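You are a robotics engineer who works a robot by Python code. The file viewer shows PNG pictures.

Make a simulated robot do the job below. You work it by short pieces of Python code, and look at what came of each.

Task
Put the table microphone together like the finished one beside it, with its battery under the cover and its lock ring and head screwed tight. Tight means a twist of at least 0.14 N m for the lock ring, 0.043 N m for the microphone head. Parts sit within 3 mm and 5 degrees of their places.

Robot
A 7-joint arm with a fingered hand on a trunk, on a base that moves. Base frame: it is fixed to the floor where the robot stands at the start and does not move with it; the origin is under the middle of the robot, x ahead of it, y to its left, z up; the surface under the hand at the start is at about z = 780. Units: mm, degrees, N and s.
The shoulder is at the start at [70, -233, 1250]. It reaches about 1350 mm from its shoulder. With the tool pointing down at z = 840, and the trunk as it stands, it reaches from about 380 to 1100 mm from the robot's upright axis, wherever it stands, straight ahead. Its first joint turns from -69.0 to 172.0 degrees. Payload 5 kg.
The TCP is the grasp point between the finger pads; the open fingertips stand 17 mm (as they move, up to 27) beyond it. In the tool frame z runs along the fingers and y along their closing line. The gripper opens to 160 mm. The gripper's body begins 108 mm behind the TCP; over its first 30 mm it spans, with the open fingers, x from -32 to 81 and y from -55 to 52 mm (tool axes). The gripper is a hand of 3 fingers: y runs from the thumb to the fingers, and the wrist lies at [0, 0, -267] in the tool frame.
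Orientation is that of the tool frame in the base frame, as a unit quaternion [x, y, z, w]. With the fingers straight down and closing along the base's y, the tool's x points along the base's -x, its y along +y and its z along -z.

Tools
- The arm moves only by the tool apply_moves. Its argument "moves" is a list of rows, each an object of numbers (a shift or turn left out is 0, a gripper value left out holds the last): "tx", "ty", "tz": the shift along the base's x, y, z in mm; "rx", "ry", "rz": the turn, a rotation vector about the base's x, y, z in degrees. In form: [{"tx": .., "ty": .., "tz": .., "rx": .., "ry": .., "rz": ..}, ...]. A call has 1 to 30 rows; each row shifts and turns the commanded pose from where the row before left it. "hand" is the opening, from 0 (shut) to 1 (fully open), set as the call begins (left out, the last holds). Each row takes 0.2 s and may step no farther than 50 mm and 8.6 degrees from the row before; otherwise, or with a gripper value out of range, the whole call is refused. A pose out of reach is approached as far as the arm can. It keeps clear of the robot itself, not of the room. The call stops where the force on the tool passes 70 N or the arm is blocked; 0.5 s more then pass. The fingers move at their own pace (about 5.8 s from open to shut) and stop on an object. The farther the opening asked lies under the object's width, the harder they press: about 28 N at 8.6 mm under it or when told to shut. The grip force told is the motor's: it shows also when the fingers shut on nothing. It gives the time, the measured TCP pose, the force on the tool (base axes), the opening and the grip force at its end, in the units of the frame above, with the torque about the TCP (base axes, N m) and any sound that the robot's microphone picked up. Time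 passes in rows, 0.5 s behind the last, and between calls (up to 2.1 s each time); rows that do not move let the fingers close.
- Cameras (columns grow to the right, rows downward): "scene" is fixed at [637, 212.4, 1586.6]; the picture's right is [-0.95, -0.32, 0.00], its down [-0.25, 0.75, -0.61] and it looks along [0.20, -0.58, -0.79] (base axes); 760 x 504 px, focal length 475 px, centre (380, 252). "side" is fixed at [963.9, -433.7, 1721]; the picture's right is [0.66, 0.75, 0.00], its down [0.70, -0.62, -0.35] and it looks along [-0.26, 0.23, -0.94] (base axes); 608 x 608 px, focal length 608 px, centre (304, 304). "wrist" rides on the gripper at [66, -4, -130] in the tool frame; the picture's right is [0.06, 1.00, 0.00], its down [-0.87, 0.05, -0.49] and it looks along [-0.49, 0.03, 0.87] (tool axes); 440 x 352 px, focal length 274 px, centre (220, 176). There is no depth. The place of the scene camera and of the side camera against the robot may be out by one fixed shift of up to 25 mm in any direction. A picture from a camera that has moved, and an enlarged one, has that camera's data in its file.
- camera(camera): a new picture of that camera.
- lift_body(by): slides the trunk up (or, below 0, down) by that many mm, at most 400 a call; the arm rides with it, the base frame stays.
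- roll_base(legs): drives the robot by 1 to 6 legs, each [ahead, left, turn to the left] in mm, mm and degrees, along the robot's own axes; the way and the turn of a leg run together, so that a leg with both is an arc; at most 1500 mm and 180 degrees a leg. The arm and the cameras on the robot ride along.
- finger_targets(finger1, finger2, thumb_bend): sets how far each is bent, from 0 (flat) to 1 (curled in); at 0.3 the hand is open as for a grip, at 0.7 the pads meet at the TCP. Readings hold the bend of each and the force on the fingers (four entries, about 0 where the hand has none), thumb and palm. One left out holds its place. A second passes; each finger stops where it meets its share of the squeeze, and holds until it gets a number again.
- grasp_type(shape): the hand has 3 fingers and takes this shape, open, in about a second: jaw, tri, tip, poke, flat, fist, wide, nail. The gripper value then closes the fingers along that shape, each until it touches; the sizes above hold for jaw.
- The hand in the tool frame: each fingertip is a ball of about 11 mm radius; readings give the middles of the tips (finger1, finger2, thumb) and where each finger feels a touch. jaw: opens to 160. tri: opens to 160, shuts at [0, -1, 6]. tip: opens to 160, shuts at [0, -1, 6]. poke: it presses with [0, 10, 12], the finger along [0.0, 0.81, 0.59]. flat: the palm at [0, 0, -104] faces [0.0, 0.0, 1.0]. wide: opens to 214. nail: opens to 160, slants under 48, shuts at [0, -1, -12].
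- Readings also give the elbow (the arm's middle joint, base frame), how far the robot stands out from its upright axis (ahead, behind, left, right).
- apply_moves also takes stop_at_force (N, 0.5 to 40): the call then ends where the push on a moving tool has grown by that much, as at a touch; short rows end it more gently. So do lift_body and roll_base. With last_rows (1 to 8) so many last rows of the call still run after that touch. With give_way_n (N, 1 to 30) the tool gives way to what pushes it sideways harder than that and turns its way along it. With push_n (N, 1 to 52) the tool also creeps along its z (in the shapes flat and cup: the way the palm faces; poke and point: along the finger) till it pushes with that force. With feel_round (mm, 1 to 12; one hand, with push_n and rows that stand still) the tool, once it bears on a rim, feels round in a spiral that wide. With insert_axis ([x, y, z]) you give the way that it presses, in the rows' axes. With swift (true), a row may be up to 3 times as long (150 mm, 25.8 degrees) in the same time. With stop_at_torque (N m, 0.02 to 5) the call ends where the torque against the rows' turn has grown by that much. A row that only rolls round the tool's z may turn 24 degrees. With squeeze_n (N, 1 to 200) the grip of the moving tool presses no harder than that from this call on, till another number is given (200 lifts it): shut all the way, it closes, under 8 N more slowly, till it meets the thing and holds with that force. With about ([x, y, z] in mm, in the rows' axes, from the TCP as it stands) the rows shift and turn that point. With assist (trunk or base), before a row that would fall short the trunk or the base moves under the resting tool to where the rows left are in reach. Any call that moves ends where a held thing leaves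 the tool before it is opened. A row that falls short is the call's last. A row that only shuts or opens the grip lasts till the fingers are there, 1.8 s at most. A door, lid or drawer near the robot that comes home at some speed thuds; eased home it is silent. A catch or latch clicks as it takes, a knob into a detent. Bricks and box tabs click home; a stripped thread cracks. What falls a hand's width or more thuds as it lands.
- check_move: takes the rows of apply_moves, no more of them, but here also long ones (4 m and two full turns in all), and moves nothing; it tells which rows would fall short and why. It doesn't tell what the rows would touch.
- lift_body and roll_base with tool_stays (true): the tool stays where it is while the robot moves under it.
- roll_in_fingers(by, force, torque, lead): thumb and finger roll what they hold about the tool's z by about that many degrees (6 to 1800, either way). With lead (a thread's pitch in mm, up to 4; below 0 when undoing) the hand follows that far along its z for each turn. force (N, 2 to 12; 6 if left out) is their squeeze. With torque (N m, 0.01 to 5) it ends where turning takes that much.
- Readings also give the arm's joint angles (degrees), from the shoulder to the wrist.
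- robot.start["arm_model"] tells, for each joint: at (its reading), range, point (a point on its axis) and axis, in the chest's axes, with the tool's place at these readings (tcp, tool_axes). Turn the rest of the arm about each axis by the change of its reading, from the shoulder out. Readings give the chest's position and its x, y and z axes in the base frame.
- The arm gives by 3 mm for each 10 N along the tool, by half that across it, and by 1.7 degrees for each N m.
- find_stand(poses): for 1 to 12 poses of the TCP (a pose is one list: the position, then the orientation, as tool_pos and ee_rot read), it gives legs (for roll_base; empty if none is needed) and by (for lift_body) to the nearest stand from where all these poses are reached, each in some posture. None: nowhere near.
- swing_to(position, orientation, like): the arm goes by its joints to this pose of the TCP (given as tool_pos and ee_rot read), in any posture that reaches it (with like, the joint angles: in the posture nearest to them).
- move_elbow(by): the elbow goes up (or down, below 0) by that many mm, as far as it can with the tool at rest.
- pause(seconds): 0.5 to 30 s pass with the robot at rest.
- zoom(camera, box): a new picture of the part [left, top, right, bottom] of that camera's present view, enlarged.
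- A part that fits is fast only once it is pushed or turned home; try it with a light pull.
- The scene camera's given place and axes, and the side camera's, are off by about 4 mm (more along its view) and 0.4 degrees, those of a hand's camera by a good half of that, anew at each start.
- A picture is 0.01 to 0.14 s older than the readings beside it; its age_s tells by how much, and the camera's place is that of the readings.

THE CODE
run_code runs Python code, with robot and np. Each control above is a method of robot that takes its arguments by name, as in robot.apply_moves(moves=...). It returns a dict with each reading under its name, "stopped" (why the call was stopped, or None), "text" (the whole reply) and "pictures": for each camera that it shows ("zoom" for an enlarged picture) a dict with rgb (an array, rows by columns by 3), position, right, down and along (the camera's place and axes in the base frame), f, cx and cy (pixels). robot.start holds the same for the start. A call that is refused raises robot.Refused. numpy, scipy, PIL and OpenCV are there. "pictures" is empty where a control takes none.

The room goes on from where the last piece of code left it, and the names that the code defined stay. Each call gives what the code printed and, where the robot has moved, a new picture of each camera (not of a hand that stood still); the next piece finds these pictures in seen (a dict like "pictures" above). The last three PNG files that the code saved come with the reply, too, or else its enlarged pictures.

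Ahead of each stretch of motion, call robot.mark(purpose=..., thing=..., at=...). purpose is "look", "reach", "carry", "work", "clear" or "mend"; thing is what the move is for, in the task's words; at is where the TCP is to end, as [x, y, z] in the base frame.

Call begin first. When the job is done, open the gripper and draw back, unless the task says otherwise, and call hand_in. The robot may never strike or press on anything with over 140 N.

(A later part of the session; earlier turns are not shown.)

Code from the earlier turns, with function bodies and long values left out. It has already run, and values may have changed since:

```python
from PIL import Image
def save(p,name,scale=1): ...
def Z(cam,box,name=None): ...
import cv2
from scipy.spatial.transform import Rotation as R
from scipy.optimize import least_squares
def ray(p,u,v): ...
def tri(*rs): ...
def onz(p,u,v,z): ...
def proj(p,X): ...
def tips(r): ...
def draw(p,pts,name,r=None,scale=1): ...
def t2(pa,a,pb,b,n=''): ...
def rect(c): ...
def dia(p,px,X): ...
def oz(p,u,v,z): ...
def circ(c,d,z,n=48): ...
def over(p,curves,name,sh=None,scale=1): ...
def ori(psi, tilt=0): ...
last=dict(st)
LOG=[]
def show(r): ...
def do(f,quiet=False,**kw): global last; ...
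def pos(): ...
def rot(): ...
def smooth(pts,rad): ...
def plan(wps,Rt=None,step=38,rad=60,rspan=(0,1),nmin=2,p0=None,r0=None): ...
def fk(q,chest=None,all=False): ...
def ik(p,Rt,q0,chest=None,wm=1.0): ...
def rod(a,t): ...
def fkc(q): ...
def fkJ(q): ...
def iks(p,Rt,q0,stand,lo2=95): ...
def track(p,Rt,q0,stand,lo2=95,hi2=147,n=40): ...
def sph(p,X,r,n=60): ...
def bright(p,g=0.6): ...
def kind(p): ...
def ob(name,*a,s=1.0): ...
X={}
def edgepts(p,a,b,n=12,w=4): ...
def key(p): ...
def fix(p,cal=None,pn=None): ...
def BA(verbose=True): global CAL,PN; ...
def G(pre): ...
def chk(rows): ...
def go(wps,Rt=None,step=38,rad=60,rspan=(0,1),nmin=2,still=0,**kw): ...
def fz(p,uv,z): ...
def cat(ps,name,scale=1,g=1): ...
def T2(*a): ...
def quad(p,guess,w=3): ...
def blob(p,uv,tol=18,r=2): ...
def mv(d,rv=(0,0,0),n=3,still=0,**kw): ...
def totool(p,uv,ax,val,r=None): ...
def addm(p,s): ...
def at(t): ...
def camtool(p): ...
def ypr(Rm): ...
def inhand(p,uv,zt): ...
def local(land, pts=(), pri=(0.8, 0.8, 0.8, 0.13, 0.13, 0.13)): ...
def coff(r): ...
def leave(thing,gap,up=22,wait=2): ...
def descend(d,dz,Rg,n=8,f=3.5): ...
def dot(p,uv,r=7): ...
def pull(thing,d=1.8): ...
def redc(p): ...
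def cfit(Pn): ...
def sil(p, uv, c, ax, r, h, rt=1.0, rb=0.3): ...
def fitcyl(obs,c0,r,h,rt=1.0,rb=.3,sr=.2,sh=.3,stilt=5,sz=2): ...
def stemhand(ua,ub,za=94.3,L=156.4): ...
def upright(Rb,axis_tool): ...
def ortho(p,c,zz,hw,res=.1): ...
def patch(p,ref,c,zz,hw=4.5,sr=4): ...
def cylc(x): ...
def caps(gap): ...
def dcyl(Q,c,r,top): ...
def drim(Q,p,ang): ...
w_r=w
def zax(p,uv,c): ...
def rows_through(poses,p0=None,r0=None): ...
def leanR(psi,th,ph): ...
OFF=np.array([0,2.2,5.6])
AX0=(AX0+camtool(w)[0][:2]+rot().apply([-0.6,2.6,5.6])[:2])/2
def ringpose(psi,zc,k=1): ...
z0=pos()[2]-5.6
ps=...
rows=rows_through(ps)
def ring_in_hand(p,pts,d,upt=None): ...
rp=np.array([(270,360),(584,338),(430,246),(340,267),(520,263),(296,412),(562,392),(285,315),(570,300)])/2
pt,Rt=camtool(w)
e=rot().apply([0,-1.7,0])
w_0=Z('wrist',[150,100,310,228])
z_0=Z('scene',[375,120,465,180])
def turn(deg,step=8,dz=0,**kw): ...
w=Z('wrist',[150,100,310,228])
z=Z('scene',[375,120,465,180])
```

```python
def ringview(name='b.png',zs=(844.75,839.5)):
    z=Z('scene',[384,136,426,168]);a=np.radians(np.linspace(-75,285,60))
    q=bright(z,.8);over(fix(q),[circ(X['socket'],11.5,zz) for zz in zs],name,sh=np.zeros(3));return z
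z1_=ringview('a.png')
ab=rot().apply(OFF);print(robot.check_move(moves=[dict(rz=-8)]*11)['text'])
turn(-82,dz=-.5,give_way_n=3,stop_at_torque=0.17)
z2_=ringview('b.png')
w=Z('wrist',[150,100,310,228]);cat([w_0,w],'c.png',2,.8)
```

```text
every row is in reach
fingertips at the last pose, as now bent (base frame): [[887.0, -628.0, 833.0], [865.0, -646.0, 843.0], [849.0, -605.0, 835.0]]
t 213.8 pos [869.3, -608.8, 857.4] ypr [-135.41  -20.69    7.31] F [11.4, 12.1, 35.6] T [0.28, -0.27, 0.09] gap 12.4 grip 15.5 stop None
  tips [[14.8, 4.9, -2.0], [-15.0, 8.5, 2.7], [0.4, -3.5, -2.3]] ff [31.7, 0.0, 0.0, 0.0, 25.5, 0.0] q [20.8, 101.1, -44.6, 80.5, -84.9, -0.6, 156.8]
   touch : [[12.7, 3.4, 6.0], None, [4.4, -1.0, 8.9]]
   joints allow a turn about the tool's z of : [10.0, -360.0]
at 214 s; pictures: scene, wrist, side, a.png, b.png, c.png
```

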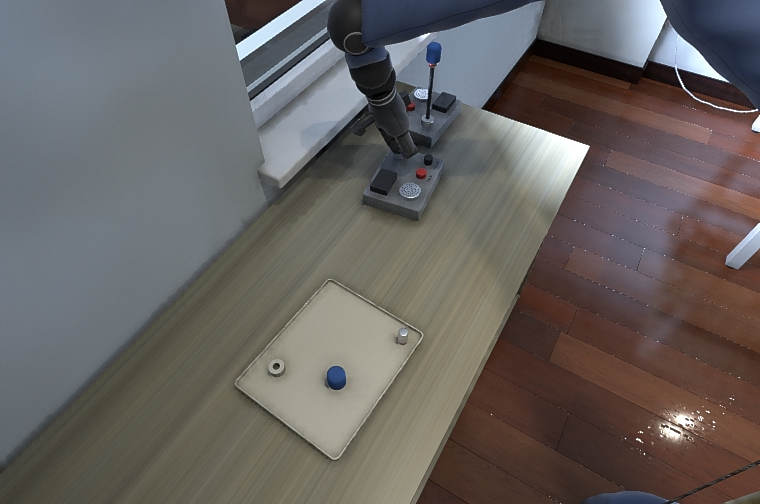

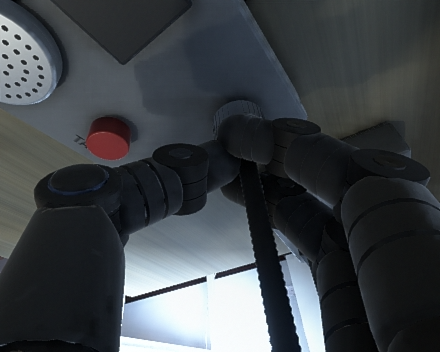

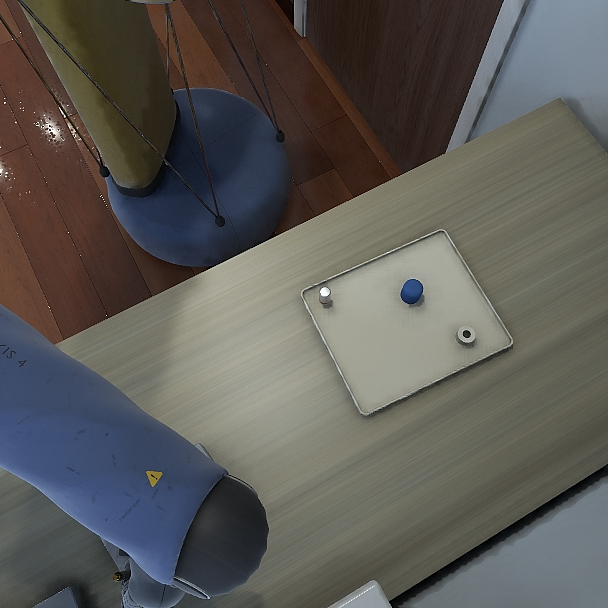

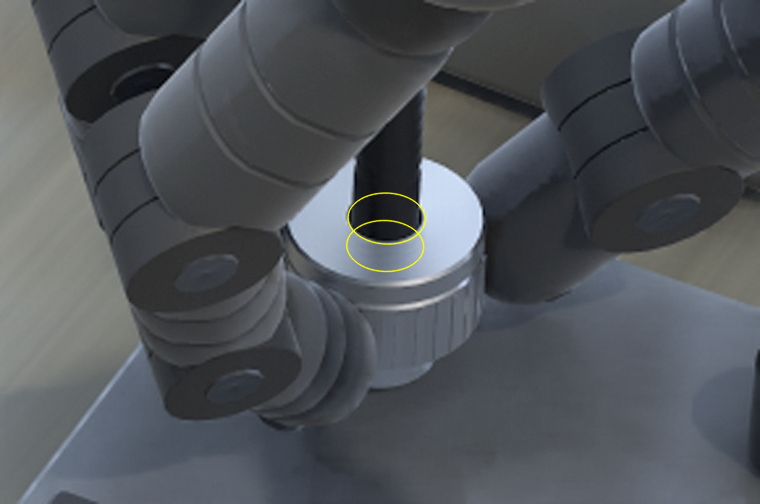

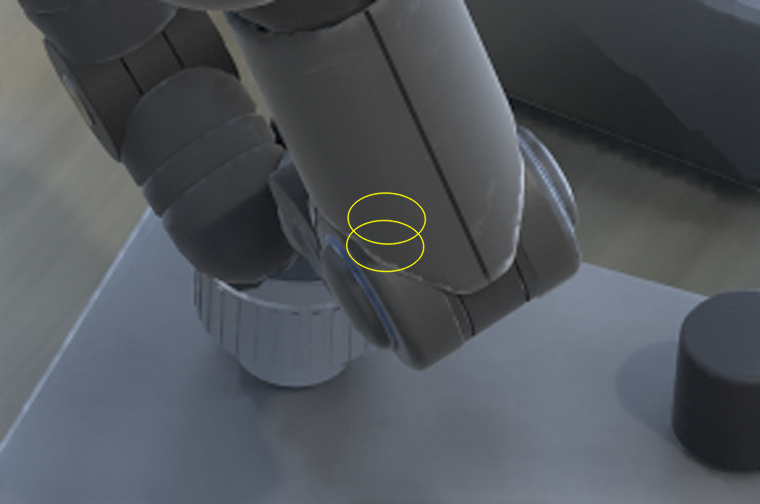

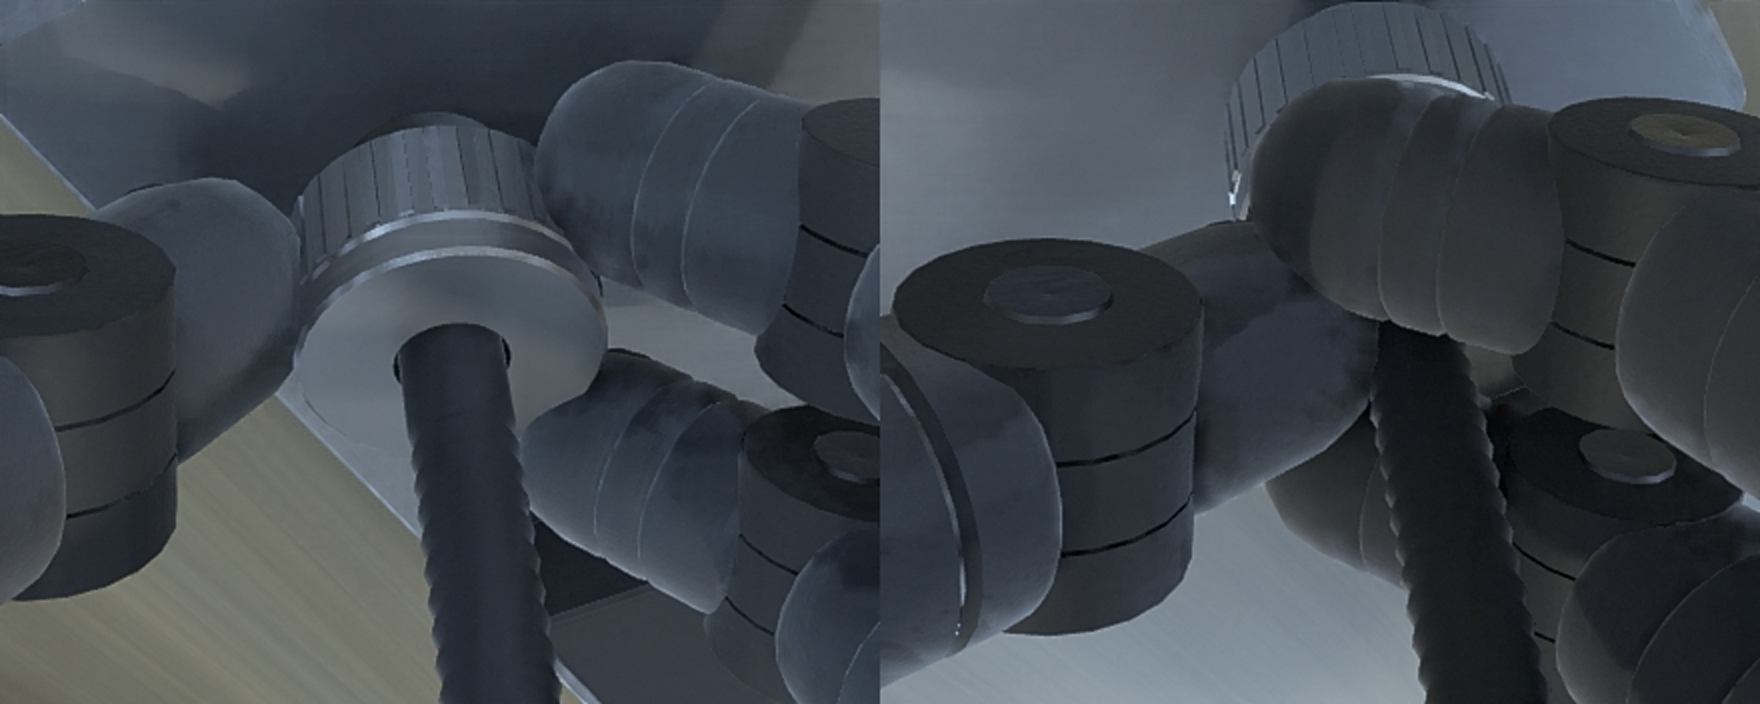

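```python
import inspect
a=Z('scene',[360,110,460,200],'a.png')
b=robot.camera(camera='wrist')['pictures']['wrist'];save(b,'b.png')
c=robot.camera(camera='scene')['pictures']['scene'];save(c,'c.png')
for r in LOG[-5:]:
    print(r['text'][:900]);print('---')
```

```text
time_s: 202.9
tool_pos: [870.6, -621.7, 896.1]
ee_rot: [-0.588, 0.809, 0.005, -0.001]
wrist_force: [0.2, 0.1, 0.7]
torque: [0.0, 0.0, 0.0]
finger_gap: 28.5
finger_force: 0.0
shape: jaw
bend: [0.63, 0.63, 0.63]
finger forces: [0.0, 0.0, 0.0, 0.0, 0.0, 0.0]
fingertips: [[14.8, 24.7, 6.4], [-15.0, 24.5, 7.0], [0.2, -27.3, 5.6]]
joint angles: [9.3, 118.8, -58.0, 86.5, -44.1, 31.1, -42.4]
elbow: [490.7, -555.5, 1493.3]
joints allow a turn about the tool's z of: [230.0, -190.0]
trunk travel left (down, up): [-641.0, 299.0]
robot x, y, heading: [1.4, -2.4, 37.6]
stands out: [380.0, 280.0, 280.0, 1096.0]
chest position: [7.8, -7.1, 1250.0]
chest axes: [[0.7924, 0.61, -0.0013], [-0.61, 0.7924, 0.0072], [0.0054, -0.0049, 1.0]]
---
time_s: 206.7
tool_pos: [865.3, -621.4, 842.8]
ee_rot: [-0.398, 0.896, 0.126, 0.15]
wrist_force: [1.0, 0.0, -1.5]
torque: [-0.04, 0.01, 0.03]
finger_gap: 32.2
finger_force: 0.1
shape: jaw
bend: [0.62, 0.62, 0.62]
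finger forces: [0.0, 0.0, 0.0, 0.0, 0.0, 0.1]
fingertips: [[14.8, 26.8, 5.8], [-15.2, 26.5, 6.6], [-0.3, -29.4, 4.5]]
joint angles: [37.4, 114.7, -82.7, 82.8, -29.8, 39.4, -21.3]
elbow: [424.5, -633.8, 1414.0]
joints allow a turn about the tool's z of: [220.0, -210.0]
trunk travel left (down, up): [-641.0, 299.0]
robot x, y, heading: [1.4, -2.4, 37.6]
stands out: [333.0, 280.0, 280.0, 1126.0]
chest position: [6.4, -6.6, 1249.6]
chest axes: [[0.7924, 0.61, -0.0006], [-0.61, 0.7924, 0.0074], [0.005, -0.0055, 1.0]]
---
time_s: 207.9
tool_pos: [868.5, -623.2, 841.8]
ee_rot: [-0.398, 0.896, 0.126, 0.15]
wrist_force: [1.1, 0.9, 0.4]
mean force: [0.35, 0.22, 0.23]
torque: [-0.04, -0.05, -0.04]
finger_gap: 19.2
finger_force: 10.4
shape: jaw
bend: [0.65, 0.64, 0.65]
finger forces: [4.1, 6.0, 0.0, 0.0, 10.7, 0.0]
fingertips: [[15.2, 19.7, 5.8], [-14.8, 20.5, 6.9], [-0.3, -21.7, 5.4]]
touch: [[11.0, 13.7, 7.4], [-11.3, 14.9, 3.6], [-1.1, -12.4, 6.8]]
joint angles: [37.3, 114.6, -82.6, 82.5, -29.9, 39.5, -21.3]
elbow: [427.9, -632.0, 1412.7]
joints allow a turn about the tool's z of: [220.0, -210.0]
trunk travel left (down, up): [-641.0, 299.0]
robot x, y, heading: [1.4, -2.4, 37.6]
stands out: [335.0, 280.0, 280.0, 1127.0]
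chest position: [6.6, -6.6, 1249.6]
chest axes: [[0.7923, 0.6101, -0.0007], [-0.61, 0.7923, 0.0075], [0.0051, -0.0055, 1.0]]
---
time_s: 211.0
tool_pos: [864.1, -620.4, 841.6]
ee_rot: [0.432, 0.88, -0.034, 0.194]
wrist_force: [-0.9, 0.1, 0.6]
torque: [0.0, 0.03, 0.02]
finger_gap: 19.7
finger_force: 12.6
shape: jaw
bend: [0.66, 0.65, 0.65]
finger forces: [6.6, 6.4, 0.0, 0.0, 11.2, 0.1]
fingertips: [[15.2, 19.7, 5.8], [-14.8, 20.5, 6.9], [-0.3, -21.7, 5.4]]
touch: [[10.4, 13.4, 5.4], [-10.0, 14.7, 3.9], [-0.4, -12.2, 6.4]]
joint angles: [53.3, 115.3, -82.1, 101.5, -51.4, -11.2, 79.4]
elbow: [385.9, -654.1, 1376.9]
joints allow a turn about the tool's z of: [100.0, -300.0]
trunk travel left (down, up): [-641.0, 299.0]
robot x, y, heading: [1.4, -2.4, 37.6]
stands out: [372.0, 280.0, 280.0, 1049.0]
chest position: [6.3, -6.3, 1249.6]
chest axes: [[0.7925, 0.6098, -0.0007], [-0.6098, 0.7925, 0.0072], [0.005, -0.0053, 1.0]]
---
time_s: 213.8
tool_pos: [869.3, -608.8, 857.4]
ee_rot: [0.904, 0.383, -0.142, 0.126]
wrist_force: [11.4, 12.1, 35.6]
torque: [0.28, -0.27, 0.09]
finger_gap: 12.4
finger_force: 15.5
shape: jaw
bend: [0.74, 0.72, 0.74]
finger forces: [31.7, 0.0, 0.0, 0.0, 25.5, 0.0]
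fingertips: [[14.8, 4.9, -2.0], [-15.0, 8.5, 2.7], [0.4, -3.5, -2.3]]
touch: [[12.7, 3.4, 6.0], -, [4.4, -1.0, 8.9]]
joint angles: [20.8, 101.1, -44.6, 80.5, -84.9, -0.6, 156.8]
elbow: [536.9, -582.1, 1336.9]
joints allow a turn about the tool's z of: [10.0, -360.0]
trunk travel left (down, up): [-641.0, 299.0]
robot x, y, heading: [1.4, -2.1, 37.7]
stands out: [503.0, 280.0, 280.0, 1073.0]
chest position: [4.4, 0.3, 1252.3]
chest axes: [[0.7913, 0.6115, -0.0019], [-0.6115, 0.7913, 0.0025], [0.003, -0.0008, 1.0]]
---
at 214 s; pictures: a.png, b.png, c.png
```

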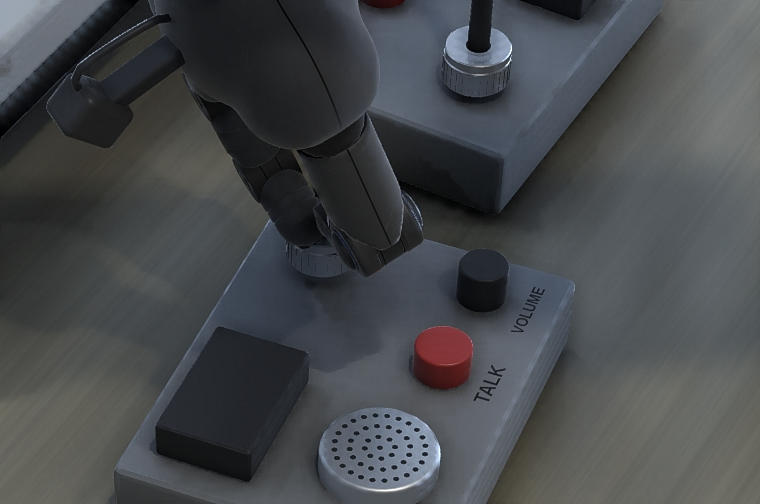

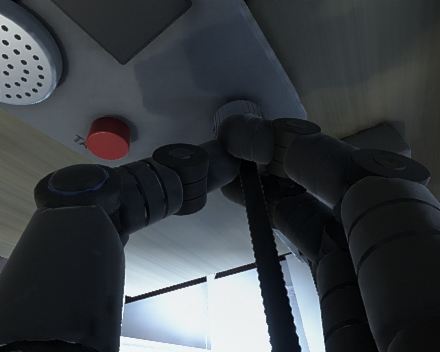

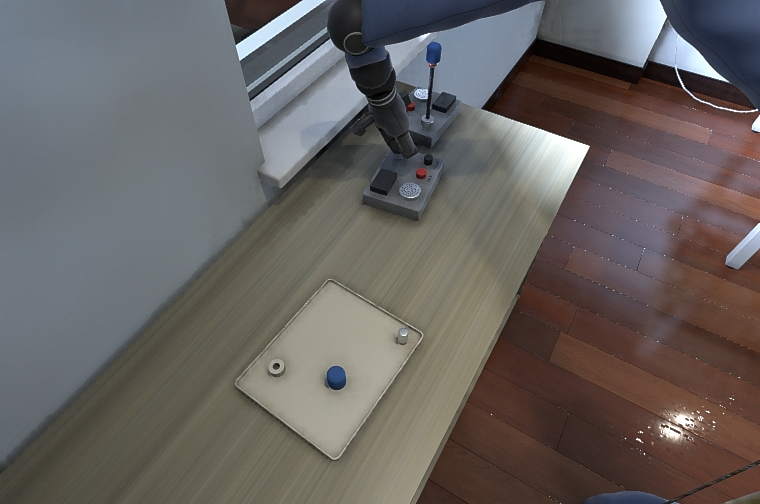

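```python
robot.mark(purpose='mend',thing='lock ring',at=[float(v) for v in pos()+[0,0,3]])
r=mv((2.2,3.2,14.5),n=3,still=1)
print(r['text'][:700])
```

```text
t 215.1 pos [870.8, -609.3, 859.2] ypr [-135.58  -20.92    6.73] F [5.0, 10.4, 10.4] T [0.17, -0.11, 0.06] gap 8.6 grip 14.9 stop None
  tips [[14.5, 3.7, -1.2], [-15.0, 8.5, 2.7], [-0.4, -5.3, -0.6]] ff [21.7, 0.0, 0.0, 0.0, 0.1, 0.0] q [13.2, 102.6, -39.5, 80.8, -83.5, 2.1, 157.6]
   touch : [[12.2, 1.3, 4.8], None, None]
   joints allow a turn about the tool's z of : [10.0, -360.0]
time_s: 215.1
tool_pos: [870.8, -609.3, 859.2]
ee_rot: [0.905, 0.381, -0.146, 0.122]
wrist_force: [5.0, 10.4, 10.4]
torque: [0.17, -0.11, 0.06]
finger_gap: 8.6
finger_force: 14.9
shape: jaw
bend: [0.74, 0.72, 0.73]
finger forces: [21.7, 0.0, 0.0, 0.0, 0.1, 0.0]
fingertips: [[14.5, 3.7, -1.2], [-15.0, 8.5, 2.7], [-0.4, -5.3, -0.6]]
touch: [[12.2, 1.3, 4.8], -, -]
joint angles: [13.2, 102.6, -39.5, 80.8, -83.5, 2.1, 157.6]
elbow: [539.1, -580.0, 1354.1]
joints allow a turn about the tool's z of: [10.0, -360.0]
trunk travel left (down, up): [-641.0, 299.0]
robot x, y, heading: [1.4, -2.4, 37.6]
stands out: [509.0, 280.0, 280.0, 1073.0]
chest position: [6.5, -5.1, 1251.0]
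chest axes: [[0.7924, 0
at 215 s; pictures: scene, wrist, side
```

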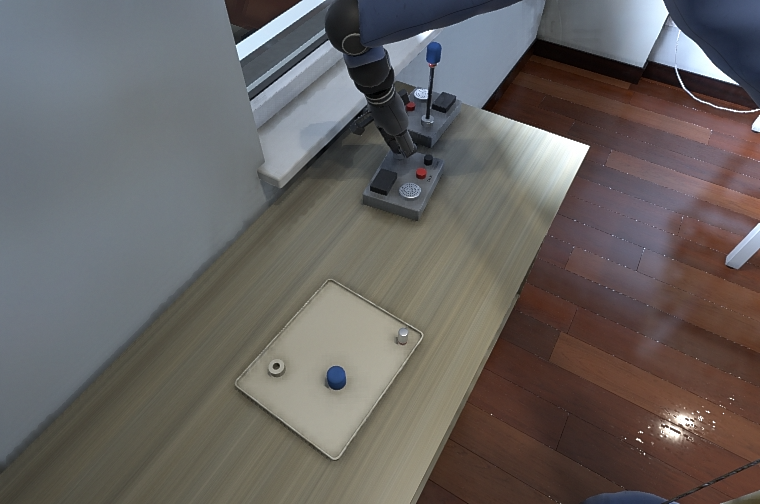

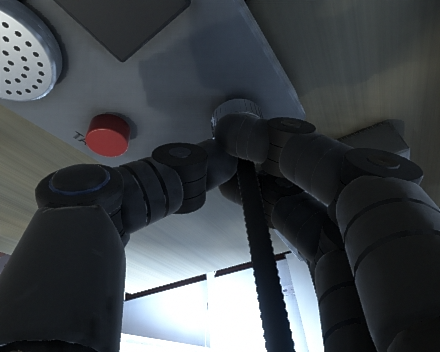

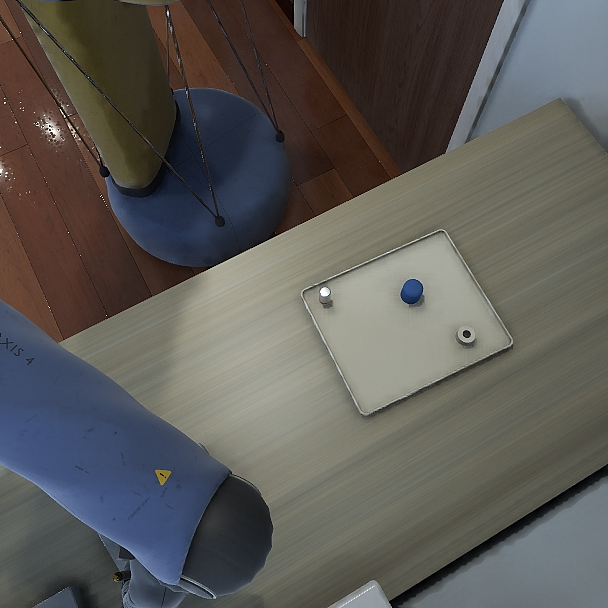

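```python
robot.mark(purpose='mend',thing='lock ring',at=[float(v) for v in pos()+[0,0,9]])
r=do(robot.apply_moves,moves=[dict(tx=.8,ty=1.5,tz=7),dict(tx=.2,ty=0,tz=5),dict(tz=1),dict(tz=0),dict(tz=0)],hand=38/160)
a=Z('scene',[360,110,460,200],'a.png')
```

```text
t 216.6 pos [867.8, -612.1, 865.2] ypr [-135.44  -21.61    6.82] F [-1.5, -0.6, -0.3] T [0.03, -0.02, 0.01] gap 37.7 grip 0.0 stop None
  tips [[15.0, 30.1, 6.4], [-15.0, 29.1, 5.6], [-0.1, -30.7, 5.4]] ff [0.0, 0.0, 0.0, 0.1, 0.1, 0.0] q [8.2, 104.6, -37.5, 81.8, -81.5, 4.4, 158.5]
   mean force : [-0.21, -0.15, -0.05]
   joints allow a turn about the tool's z of : [10.0, -360.0]
at 217 s; pictures: scene, wrist, side, a.png
```

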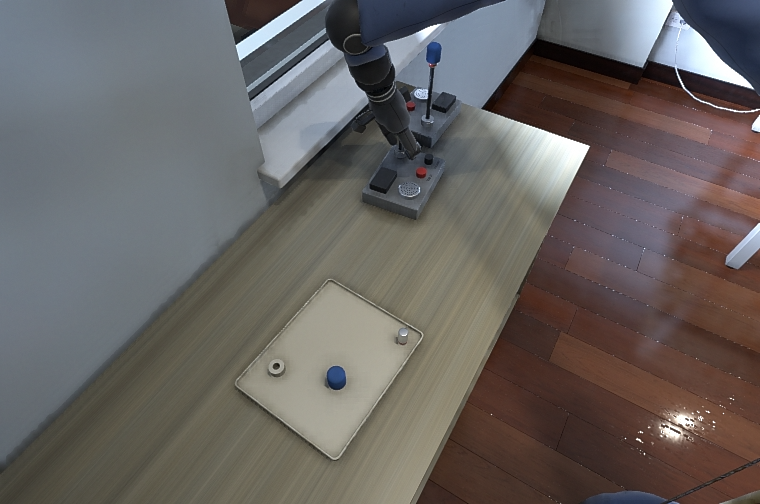

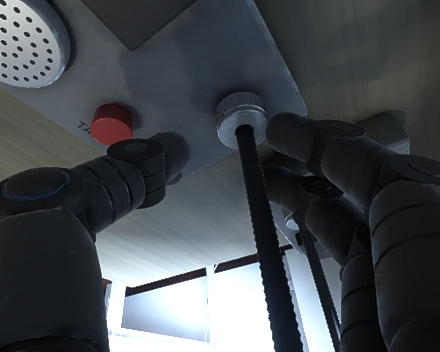

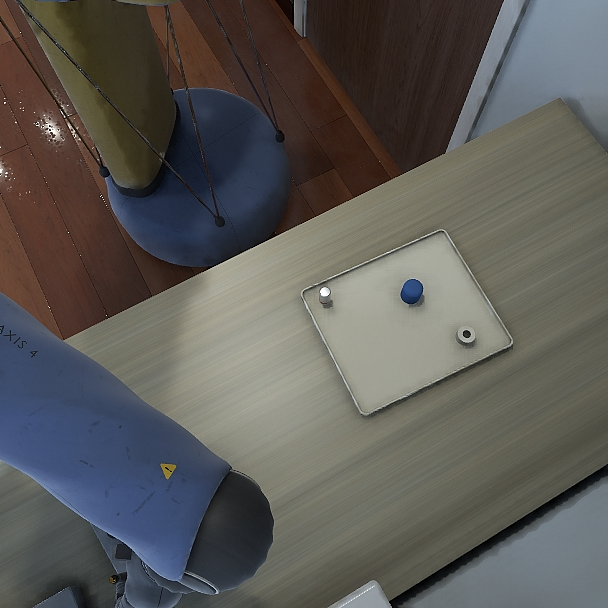

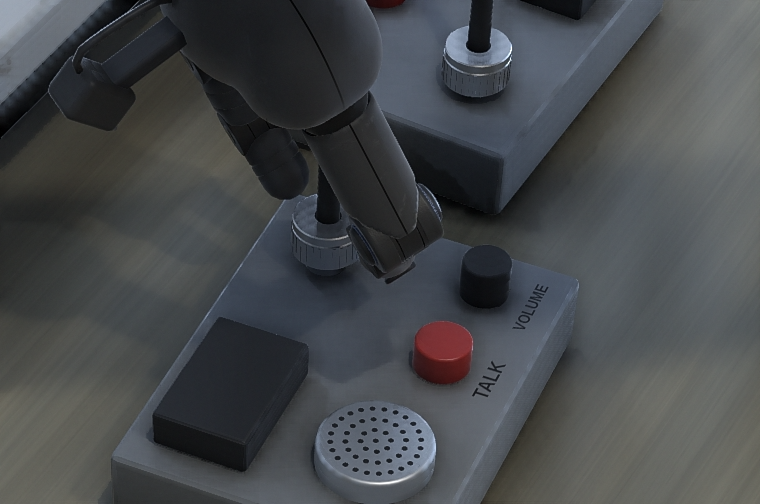

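```python
s1=Z('scene',[384,136,426,168]);save(bright(s1,.7),'a.png')
w1=Z('wrist',[205,80,285,160]);save(bright(w1,.7),'b.png')
d1=Z('side',[90,550,150,608]);save(bright(d1,.7),'c.png')
```

```text
at 217 s; pictures: a.png, b.png, c.png
```

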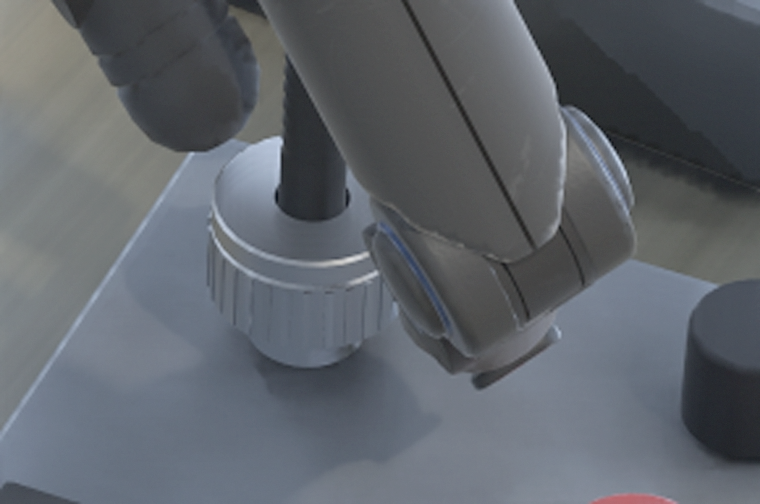

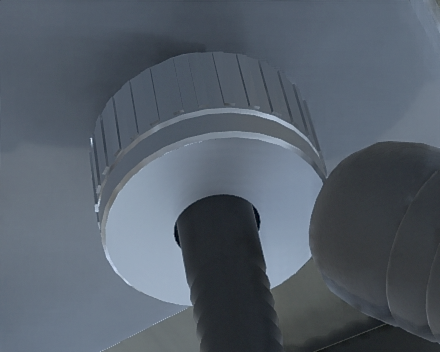

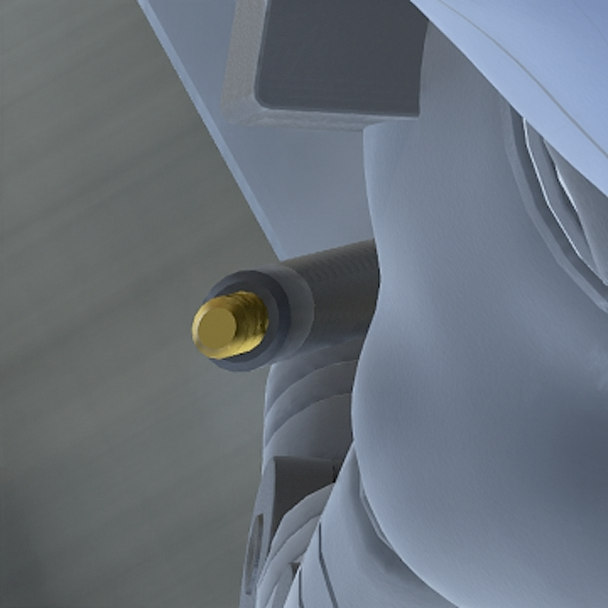

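```python
x=T2(s1,(312,195),w1,(217,227))
print('stud',fz(d1,(216,327),993.1))
cb=cfit([fz(s1,uv,819.3) for uv in [(255,346),(275,361.5),(305,367.5),(335,362.5),(358,349)]])
for z in (845,844,843,842): print(z,fz(s1,(312,195),z),fz(w1,(217,227),z))
c,n,res=ring_in_hand(w1,[(104,240),(115,195),(150,160),(205,141),(260,144),(300,160),(120,278),(160,301),(295,273)],27.5)
print(c,n,res, pos()+rot().apply(c))
print(robot.start['arm_model'])
```

```text
[ 878.53 -618.55  846.77] [1.03, 1.03]
stud [ 878.48 -620.97  993.1 ]
circle [ 879.   -622.05] d 18.0 res [-0.06  0.11  0.   -0.12  0.07]
845 [ 879.04 -622.08  845.  ] [ 878.35 -618.75  845.  ]
844 [ 879.36 -623.23  844.  ] [ 877.92 -619.59  844.  ]
843 [ 879.68 -624.38  843.  ] [ 877.49 -620.44  843.  ]
842 [ 880.   -625.52  842.  ] [ 877.05 -621.29  842.  ]
[11.9   8.76 11.73] [-0.37  0.11 -0.92] [-0.13  0.07  0.24  0.   -0.27  0.01  0.02 -0.12  0.15] [ 879.98 -614.27  850.96]
{'at': [-24.4, 135.78, 16.63, 115.69, -56.89, 29.44, 51.56], 'range': [[-66.0, 170.0], [-23.0, 147.0], [-147.0, 147.0], [2.0, 144.0], [-84.0, 84.0], [-115.0, 115.0], [-172.0, 172.0]], 'point': [[65.9, -139.1, 1.4], [65.9, -227.0, 1.9], [115.4, -344.0, 112.6], [267.0, -609.2, 362.9], [603.9, -423.8, 179.9], [640.6, -453.3, 98.3], [640.9, -453.8, 43.3]], 'axis': [[0.0, -1.0, 0.0049], [-0.912, 0.002, 0.4102], [0.2939, -0.6942, 0.657], [0.013, 0.6903, 0.7235], [0.6792, -0.5371, 0.5002], [0.6218, 0.7832, -0.0033], [0.0057, -0.0088, -0.9999]], 'slides': [False, False, False, False, False, False, False], 'tcp': [642.1, -455.7, -168.4], 'tool_axes': [[-1.0, 0.0001, -0.0057], [0.0001, 1.0, -0.0088], [0.0057, -0.0088, -0.9999]]}
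at 217 s; pictures: none, as the robot has not moved
```

```python
pics={k:v for k,v in globals().items() if isinstance(v,dict) and 'rgb' in v}
old=np.array([867.03,-620.93,830])
for k,v in pics.items():
    u=proj(v,old);h,w=v['rgb'].shape[:2]
    dist=(old-v['position'])@v['along']
    if 0<u[0]<w and 0<u[1]<h and dist>0: print(k,(w,h),np.round(u),'px/mm',round(v['f']/dist,1))
print(robot.check_move(moves=[dict(rz=8)]*5)['text'])
```

```text
z2 (760, 504) [355. 150.] px/mm 2.1
s1 (760, 504) [301. 375.] px/mm 6.6
w1 (440, 352) [123. 217.] px/mm 6.9
sB1 (608, 608) [407. 544.] px/mm 4.5
zB (760, 504) [332. 107.] px/mm 2.5
S0 (760, 504) [400. 160.] px/mm 0.4
D0 (608, 608) [152. 569.] px/mm 0.7
W0 (440, 352) [121. 208.] px/mm 0.6
h1 (760, 504) [478.  97.] px/mm 1.4
s (608, 608) [462. 391.] px/mm 4.2
a (760, 504) [324. 279.] px/mm 2.4
b (440, 352) [225. 143.] px/mm 1.6
z9 (760, 504) [392. 149.] px/mm 2.5
w (440, 352) [205. 118.] px/mm 4.4
zd (760, 504) [440. 159.] px/mm 3.4
zd2 (760, 504) [440. 159.] px/mm 3.4
w_0 (440, 352) [194. 130.] px/mm 4.9
z_0 (760, 504) [212. 334.] px/mm 3.5
ws (440, 352) [211. 203.] px/mm 11.3
wA (440, 352) [116. 142.] px/mm 5.6
zBase (760, 504) [332. 107.] px/mm 2.5
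sBase (608, 608) [243. 478.] px/mm 2.5
zS (760, 504) [287. 397.] px/mm 2.2
sS (608, 608) [438. 483.] px/mm 4.5
zh (760, 504) [330. 453.] px/mm 2.1
z1_ (760, 504) [301. 375.] px/mm 6.6
z2_ (760, 504) [301. 375.] px/mm 6.6
every row is in reach
fingertips at the last pose, as now bent (base frame): [[899.0, -602.0, 857.0], [896.0, -630.0, 868.0], [837.0, -613.0, 856.0]]
at 217 s; pictures: scene, wrist, side
```

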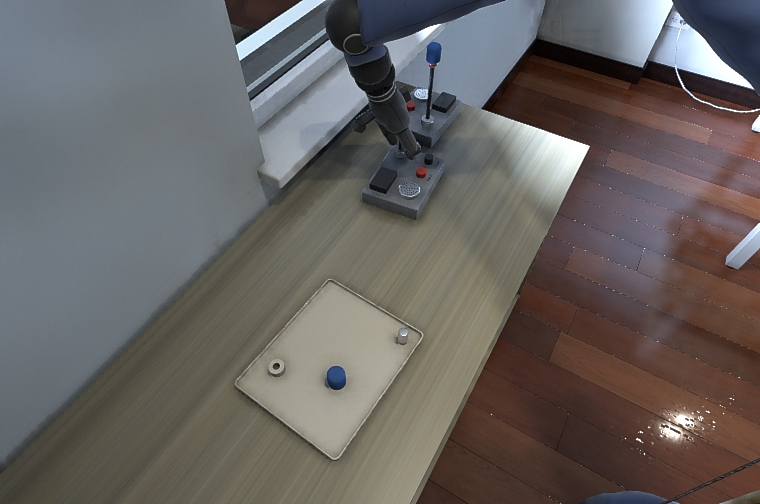

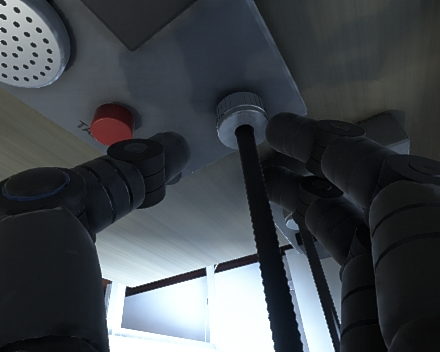

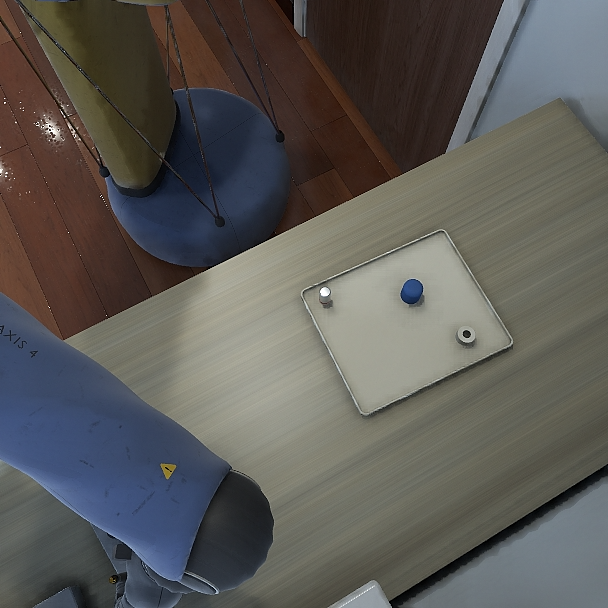

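```python
def crop(p,c,hw=25,out=300):
    u=proj(p,c);s_=p['f']/((c-p['position'])@p['along']);k=out/(2*hw*s_)
    M=np.array([[k,0,out/2-k*u[0]],[0,k,out/2-k*u[1]]]);return cv2.warpAffine(bright(p,.7)['rgb'],M,(out,out),flags=cv2.INTER_CUBIC)
L=[crop(pics[k],old) for k in ['zB','z9','zd','z_0','w','w_0','wA','sS']]
Image.fromarray(np.vstack([np.hstack(L[:4]),np.hstack(L[4:])])).save('a.png')
f1=Z('scene',[406,106,448,138]);save(bright(f1,.7),'b.png')
cat([z1_,z2_],'c.png',g=.7)
```

```text
at 217 s; pictures: a.png, b.png, c.png
```

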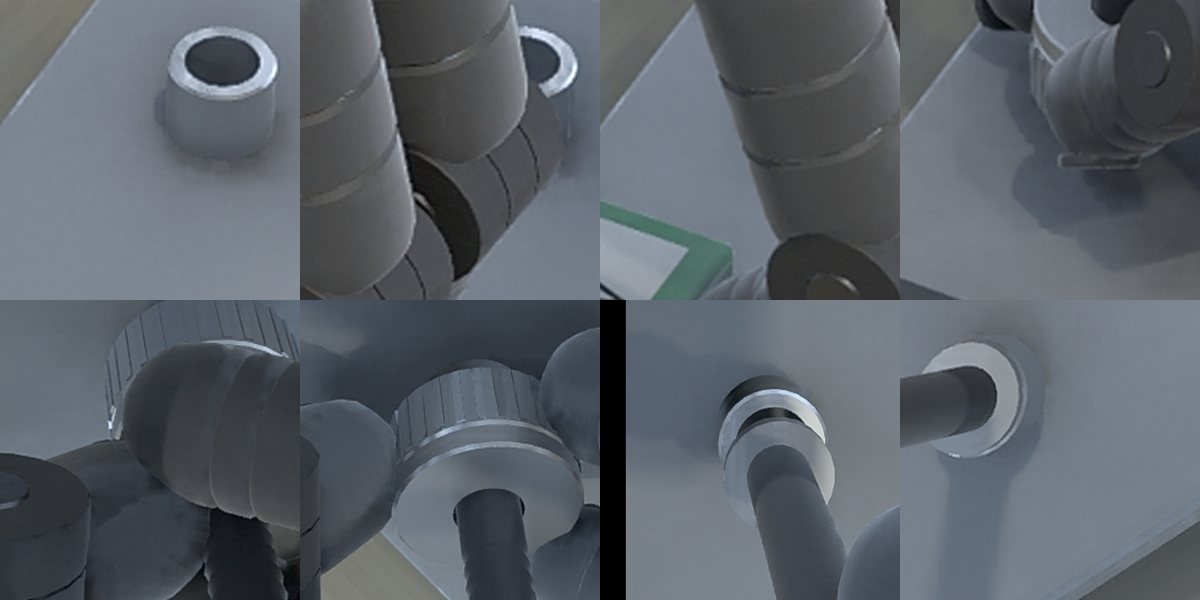

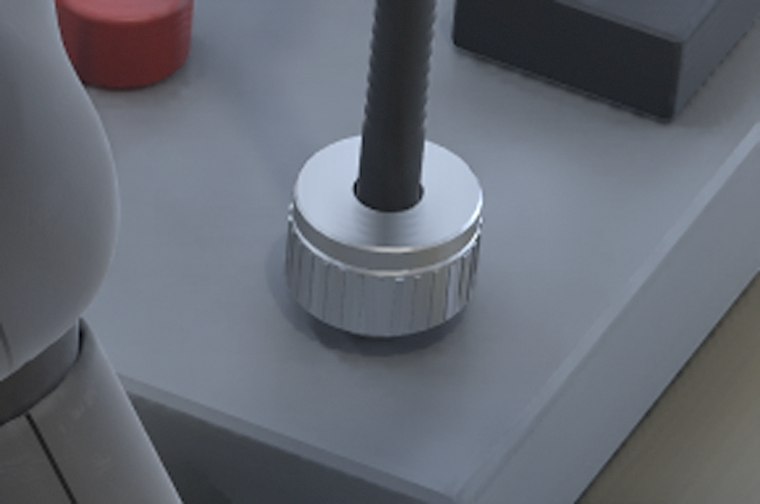

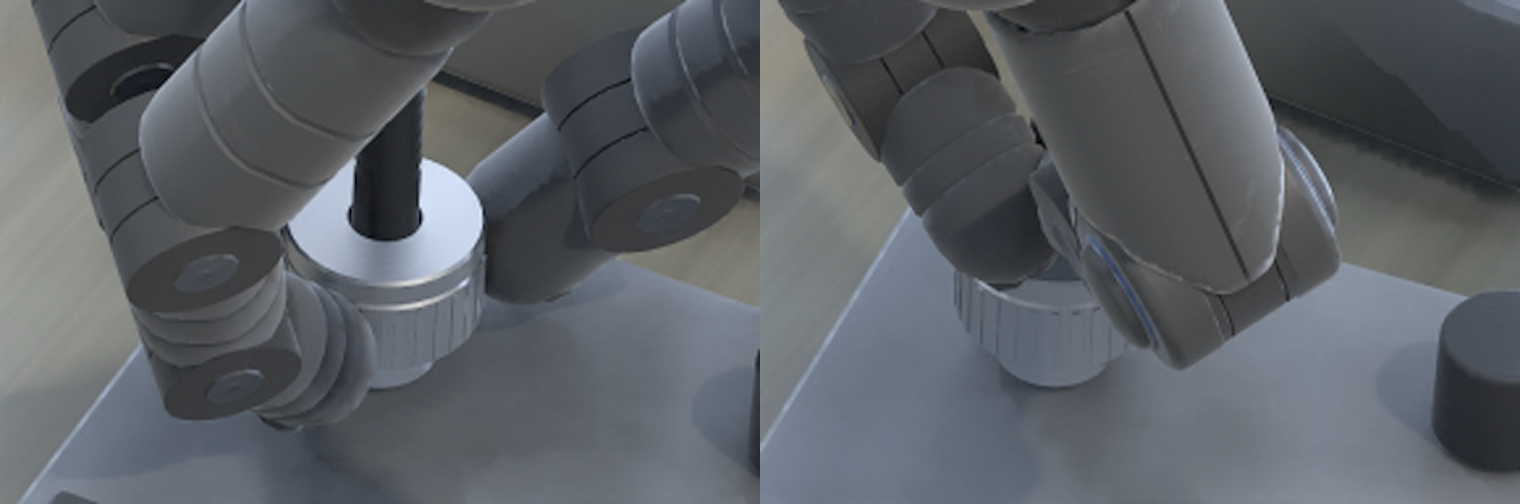

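```python
AM=robot.start['arm_model'];Q0=np.array(AM['at']);AP=np.array(AM['point']);AA=np.array(AM['axis']);AA/=np.linalg.norm(AA,axis=1)[:,None]
CP=np.array([6.4,-6.6,1249.6]);CR=np.array([[0.7924,0.61,-0.0006],[-0.61,0.7924,0.0074],[0.005,-0.0055,1.0]]).T
def FK(q):
    Rm=np.eye(3);t=np.zeros(3);el=None
    for i in range(7):
        if i==3: el=Rm@AP[3]+t
        Ri=R.from_rotvec(AA[i]*(q[i]-Q0[i]),degrees=True).as_matrix();t=Rm@(AP[i]-Ri@AP[i])+t;Rm=Rm@Ri
    return CP+CR@(Rm@np.array(AM['tcp'])+t),R.from_matrix(CR@Rm@np.array(AM['tool_axes']).T),CP+CR@el
print([k for k in last if k!='pictures'])
def jq(r=None):
    r=last if r is None else r
    return np.array(r['joint angles'] if 'joint angles' in r else r['joint_angles'],float)
p,Rg,el=FK(jq());print(p,pos(),el,(Rg*rot().inv()).as_rotvec(degrees=True))
def IK(pt,Rt,q0,ez=None,w=.02):
    def f(q):
        p,Rg,el=FK(q);r=np.r_[p-pt,5*(Rg*Rt.inv()).as_rotvec(degrees=True)]
        return np.r_[r,w*(q-q0)] if ez is None else np.r_[r,.3*(el[2]-ez),.001*(q-q0)]
    s=least_squares(f,q0);return s.x,FK(s.x)[2]
X['socket']=np.array([879.0,-622.05,832.9]);X_top=np.array([878.5,-621.0,993.1]);AX0=np.array([879.3,-620.3])
q=jq()
for psi in range(-135,60,15):
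    pt,Rt=ringpose(psi,838);q,el=IK(pt,Rt,q);print(psi,np.round(q),np.round(el[2]),[ (ez,np.round(IK(pt,Rt,q,ez)[0][[0,4]]).tolist()) for ez in (1330,1400,1470)])
```

```text
['stopped', 'text', 'time_s', 'tool_pos', 'ee_rot', 'wrist_force', 'mean force', 'torque', 'finger_gap', 'finger_force', 'shape', 'bend', 'finger forces', 'fingertips', 'joint angles', 'elbow', "joints allow a turn about the tool's z of", 'trunk travel left (down, up)', 'robot x, y, heading', 'stands out', 'chest position', 'chest axes']
[ 862.18 -611.09  869.53] [ 867.8 -612.1  865.2] [ 542.03 -574.34 1370.79] [-0.06 -0.31 -0.05]
-135 [  5. 100. -32.  76. -84.   1. 156.] 1328.0 [(1330, [5.0, -84.0]), (1400, [-14.0, -70.0]), (1470, [-30.0, -47.0])]
-120 [  7. 105. -40.  84. -75.   0. 148.] 1369.0 [(1330, [23.0, -81.0]), (1400, [-2.0, -69.0]), (1470, [-21.0, -51.0])]
-105 [  9. 109. -46.  90. -65.  -1. 138.] 1405.0 [(1330, [39.0, -78.0]), (1400, [11.0, -66.0]), (1470, [-11.0, -51.0])]
-90 [ 10. 112. -52.  95. -55.  -3. 126.] 1435.0 [(1330, [50.0, -73.0]), (1400, [23.0, -62.0]), (1470, [-1.0, -48.0])]
-75 [ 12. 116. -58.  98. -45.  -4. 113.] 1461.0 [(1330, [58.0, -67.0]), (1400, [33.0, -56.0]), (1470, [9.0, -43.0])]
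-60 [ 13. 118. -64. 100. -34.  -4.  99.] 1481.0 [(1330, [63.0, -60.0]), (1400, [40.0, -50.0]), (1470, [16.0, -37.0])]
-45 [ 13. 120. -69. 101. -24.  -1.  84.] 1494.0 [(1330, [66.0, -54.0]), (1400, [45.0, -43.0]), (1470, [22.0, -30.0])]
-30 [ 13. 121. -73. 100. -15.   3.  69.] 1502.0 [(1330, [68.0, -49.0]), (1400, [48.0, -38.0]), (1470, [25.0, -24.0])]
-15 [ 13. 121. -76.  98.  -7.  10.  55.] 1503.0 [(1330, [68.0, -45.0]), (1400, [49.0, -33.0]), (1470, [26.0, -18.0])]
0 [ 11. 121. -78.  95.  -1.  17.  42.] 1499.0 [(1330, [68.0, -44.0]), (1400, [49.0, -31.0]), (1470, [25.0, -13.0])]
15 [  9. 120. -78.  91.   4.  25.  30.] 1492.0 [(1330, [67.0, -44.0]), (1400, [47.0, -29.0]), (1470, [21.0, -7.0])]
30 [  5. 118. -78.  86.   8.  34.  18.] 1482.0 [(1330, [65.0, -47.0]), (1400, [43.0, -29.0]), (1470, [14.0, -1.0])]
45 [  1. 117. -76.  81.  11.  42.   7.] 1469.0 [(1330, [61.0, -51.0]), (1400, [37.0, -30.0]), (1470, [-1.0, 13.0])]
at 217 s; pictures: none, as the robot has not moved
```

```python
AX0=np.array([879.6,-620.6])
def psi_now():
    Rr=rot()*leanR(0,22,6.5).inv();return Rr.as_euler('zyx',degrees=True)[0]
def piv(): return pos()+rot().apply(OFF)
def backrows(psi1,z1,lat=(0,.25),dn=(.55,1),wait=0,hop=0):
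    p0=piv();a0=psi_now();n=int(np.ceil(abs(psi1-a0)/8.2))+1
    w=np.ones(n);w[0]=w[-1]=.5;u=np.cumsum(w)/w.sum();E=(rot()*leanR(a0,22,6.5).inv()).as_rotvec();poses=[]
    sm=lambda t,ab:(lambda s:s*s*(3-2*s))(np.clip((t-ab[0])/(ab[1]-ab[0]),0,1))
    for t in u:
        Rg=R.from_rotvec(E*(1-t))*leanR(a0+(psi1-a0)*t,22,6.5)
        c=np.r_[p0[:2]+(AX0-p0[:2])*sm(t,lat),p0[2]+(z1-p0[2])*sm(t,dn)+hop*sm(t,(0,.25))*(1-sm(t,(.7,1)))]
        poses.append((c-Rg.apply(OFF),Rg))
    return [dict(tz=0)]*wait+rows_through(poses),poses[-1][0]
print(psi_now(),piv())
rows,pe=backrows(50,838.5);chk(rows);print(len(rows))
robot.mark(purpose='mend',thing='lock ring',at=[float(v) for v in pe])
r=do(robot.apply_moves,moves=rows,hand=38/160)
print(psi_now(),piv(),r['elbow'])
w2=Z('wrist',[170,80,270,160]);save(bright(w2,.7),'a.png');s2=ringview('b.png')
```

```text
-134.14927086486432 [ 868.41 -615.5   860.27]
24
t 221.7 pos [879.1, -624.4, 841.5] ypr [ 48.65 -21.97   6.88] F [0.2, 0.1, -0.5] T [-0.03, 0.0, 0.02] gap 37.7 grip 0.2 stop None
  tips [[15.0, 30.1, 6.4], [-15.0, 29.1, 5.6], [-0.1, -30.7, 5.4]] ff [0.0, 0.0, 0.0, 0.0, 0.0, 0.0] q [2.0, 116.9, -75.7, 81.2, 9.2, 44.6, 1.1]
   joints allow a turn about the tool's z of : [210.0, -210.0]
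49.96968484266755 [ 878.27 -621.03  836.59] [514.7, -553.5, 1473.6]
at 222 s; pictures: scene, wrist, side, a.png, b.png
```

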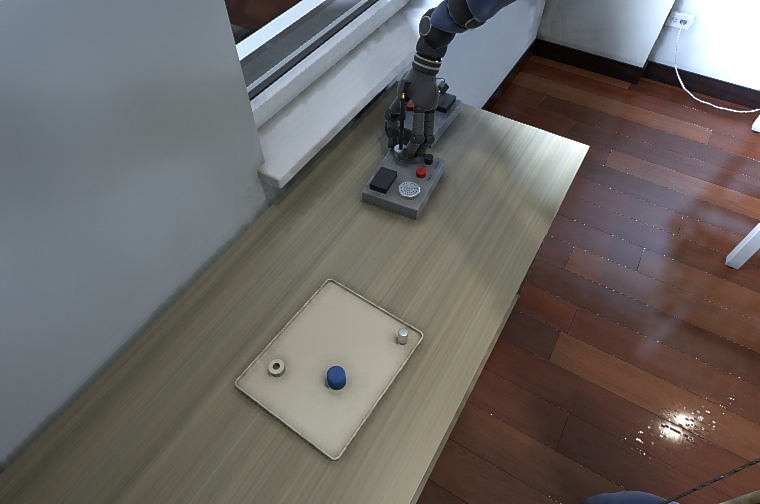

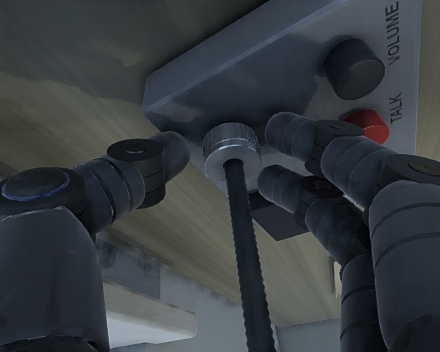

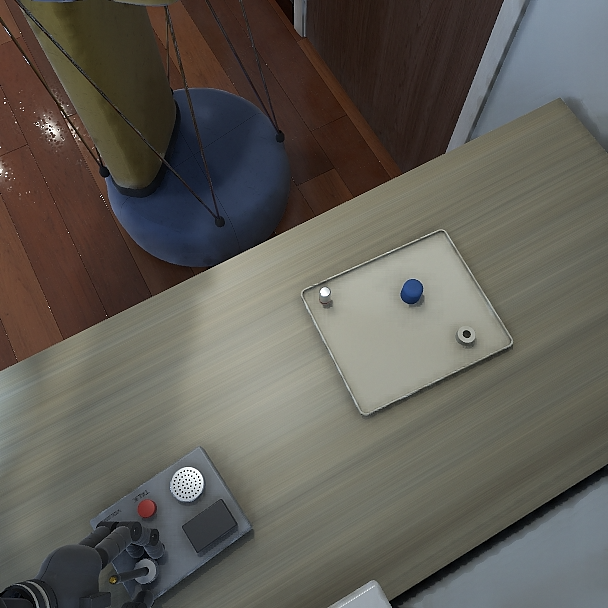

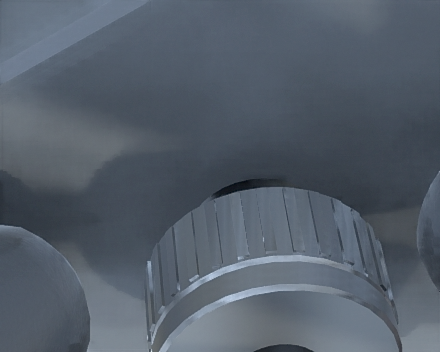

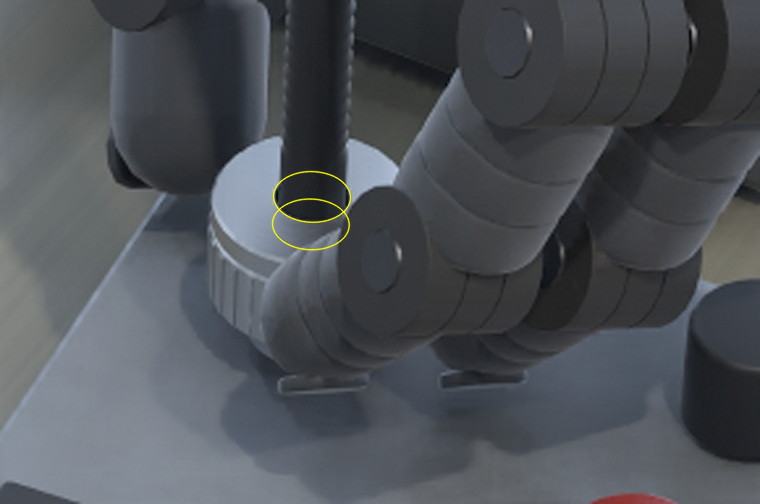

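```python
w2=Z('wrist',[190,115,280,195]);save(bright(w2,.7),'a.png')
d2=Z('side',[100,540,170,608]);save(bright(d2,.7),'b.png')
```

```text
at 222 s; pictures: a.png, b.png
```

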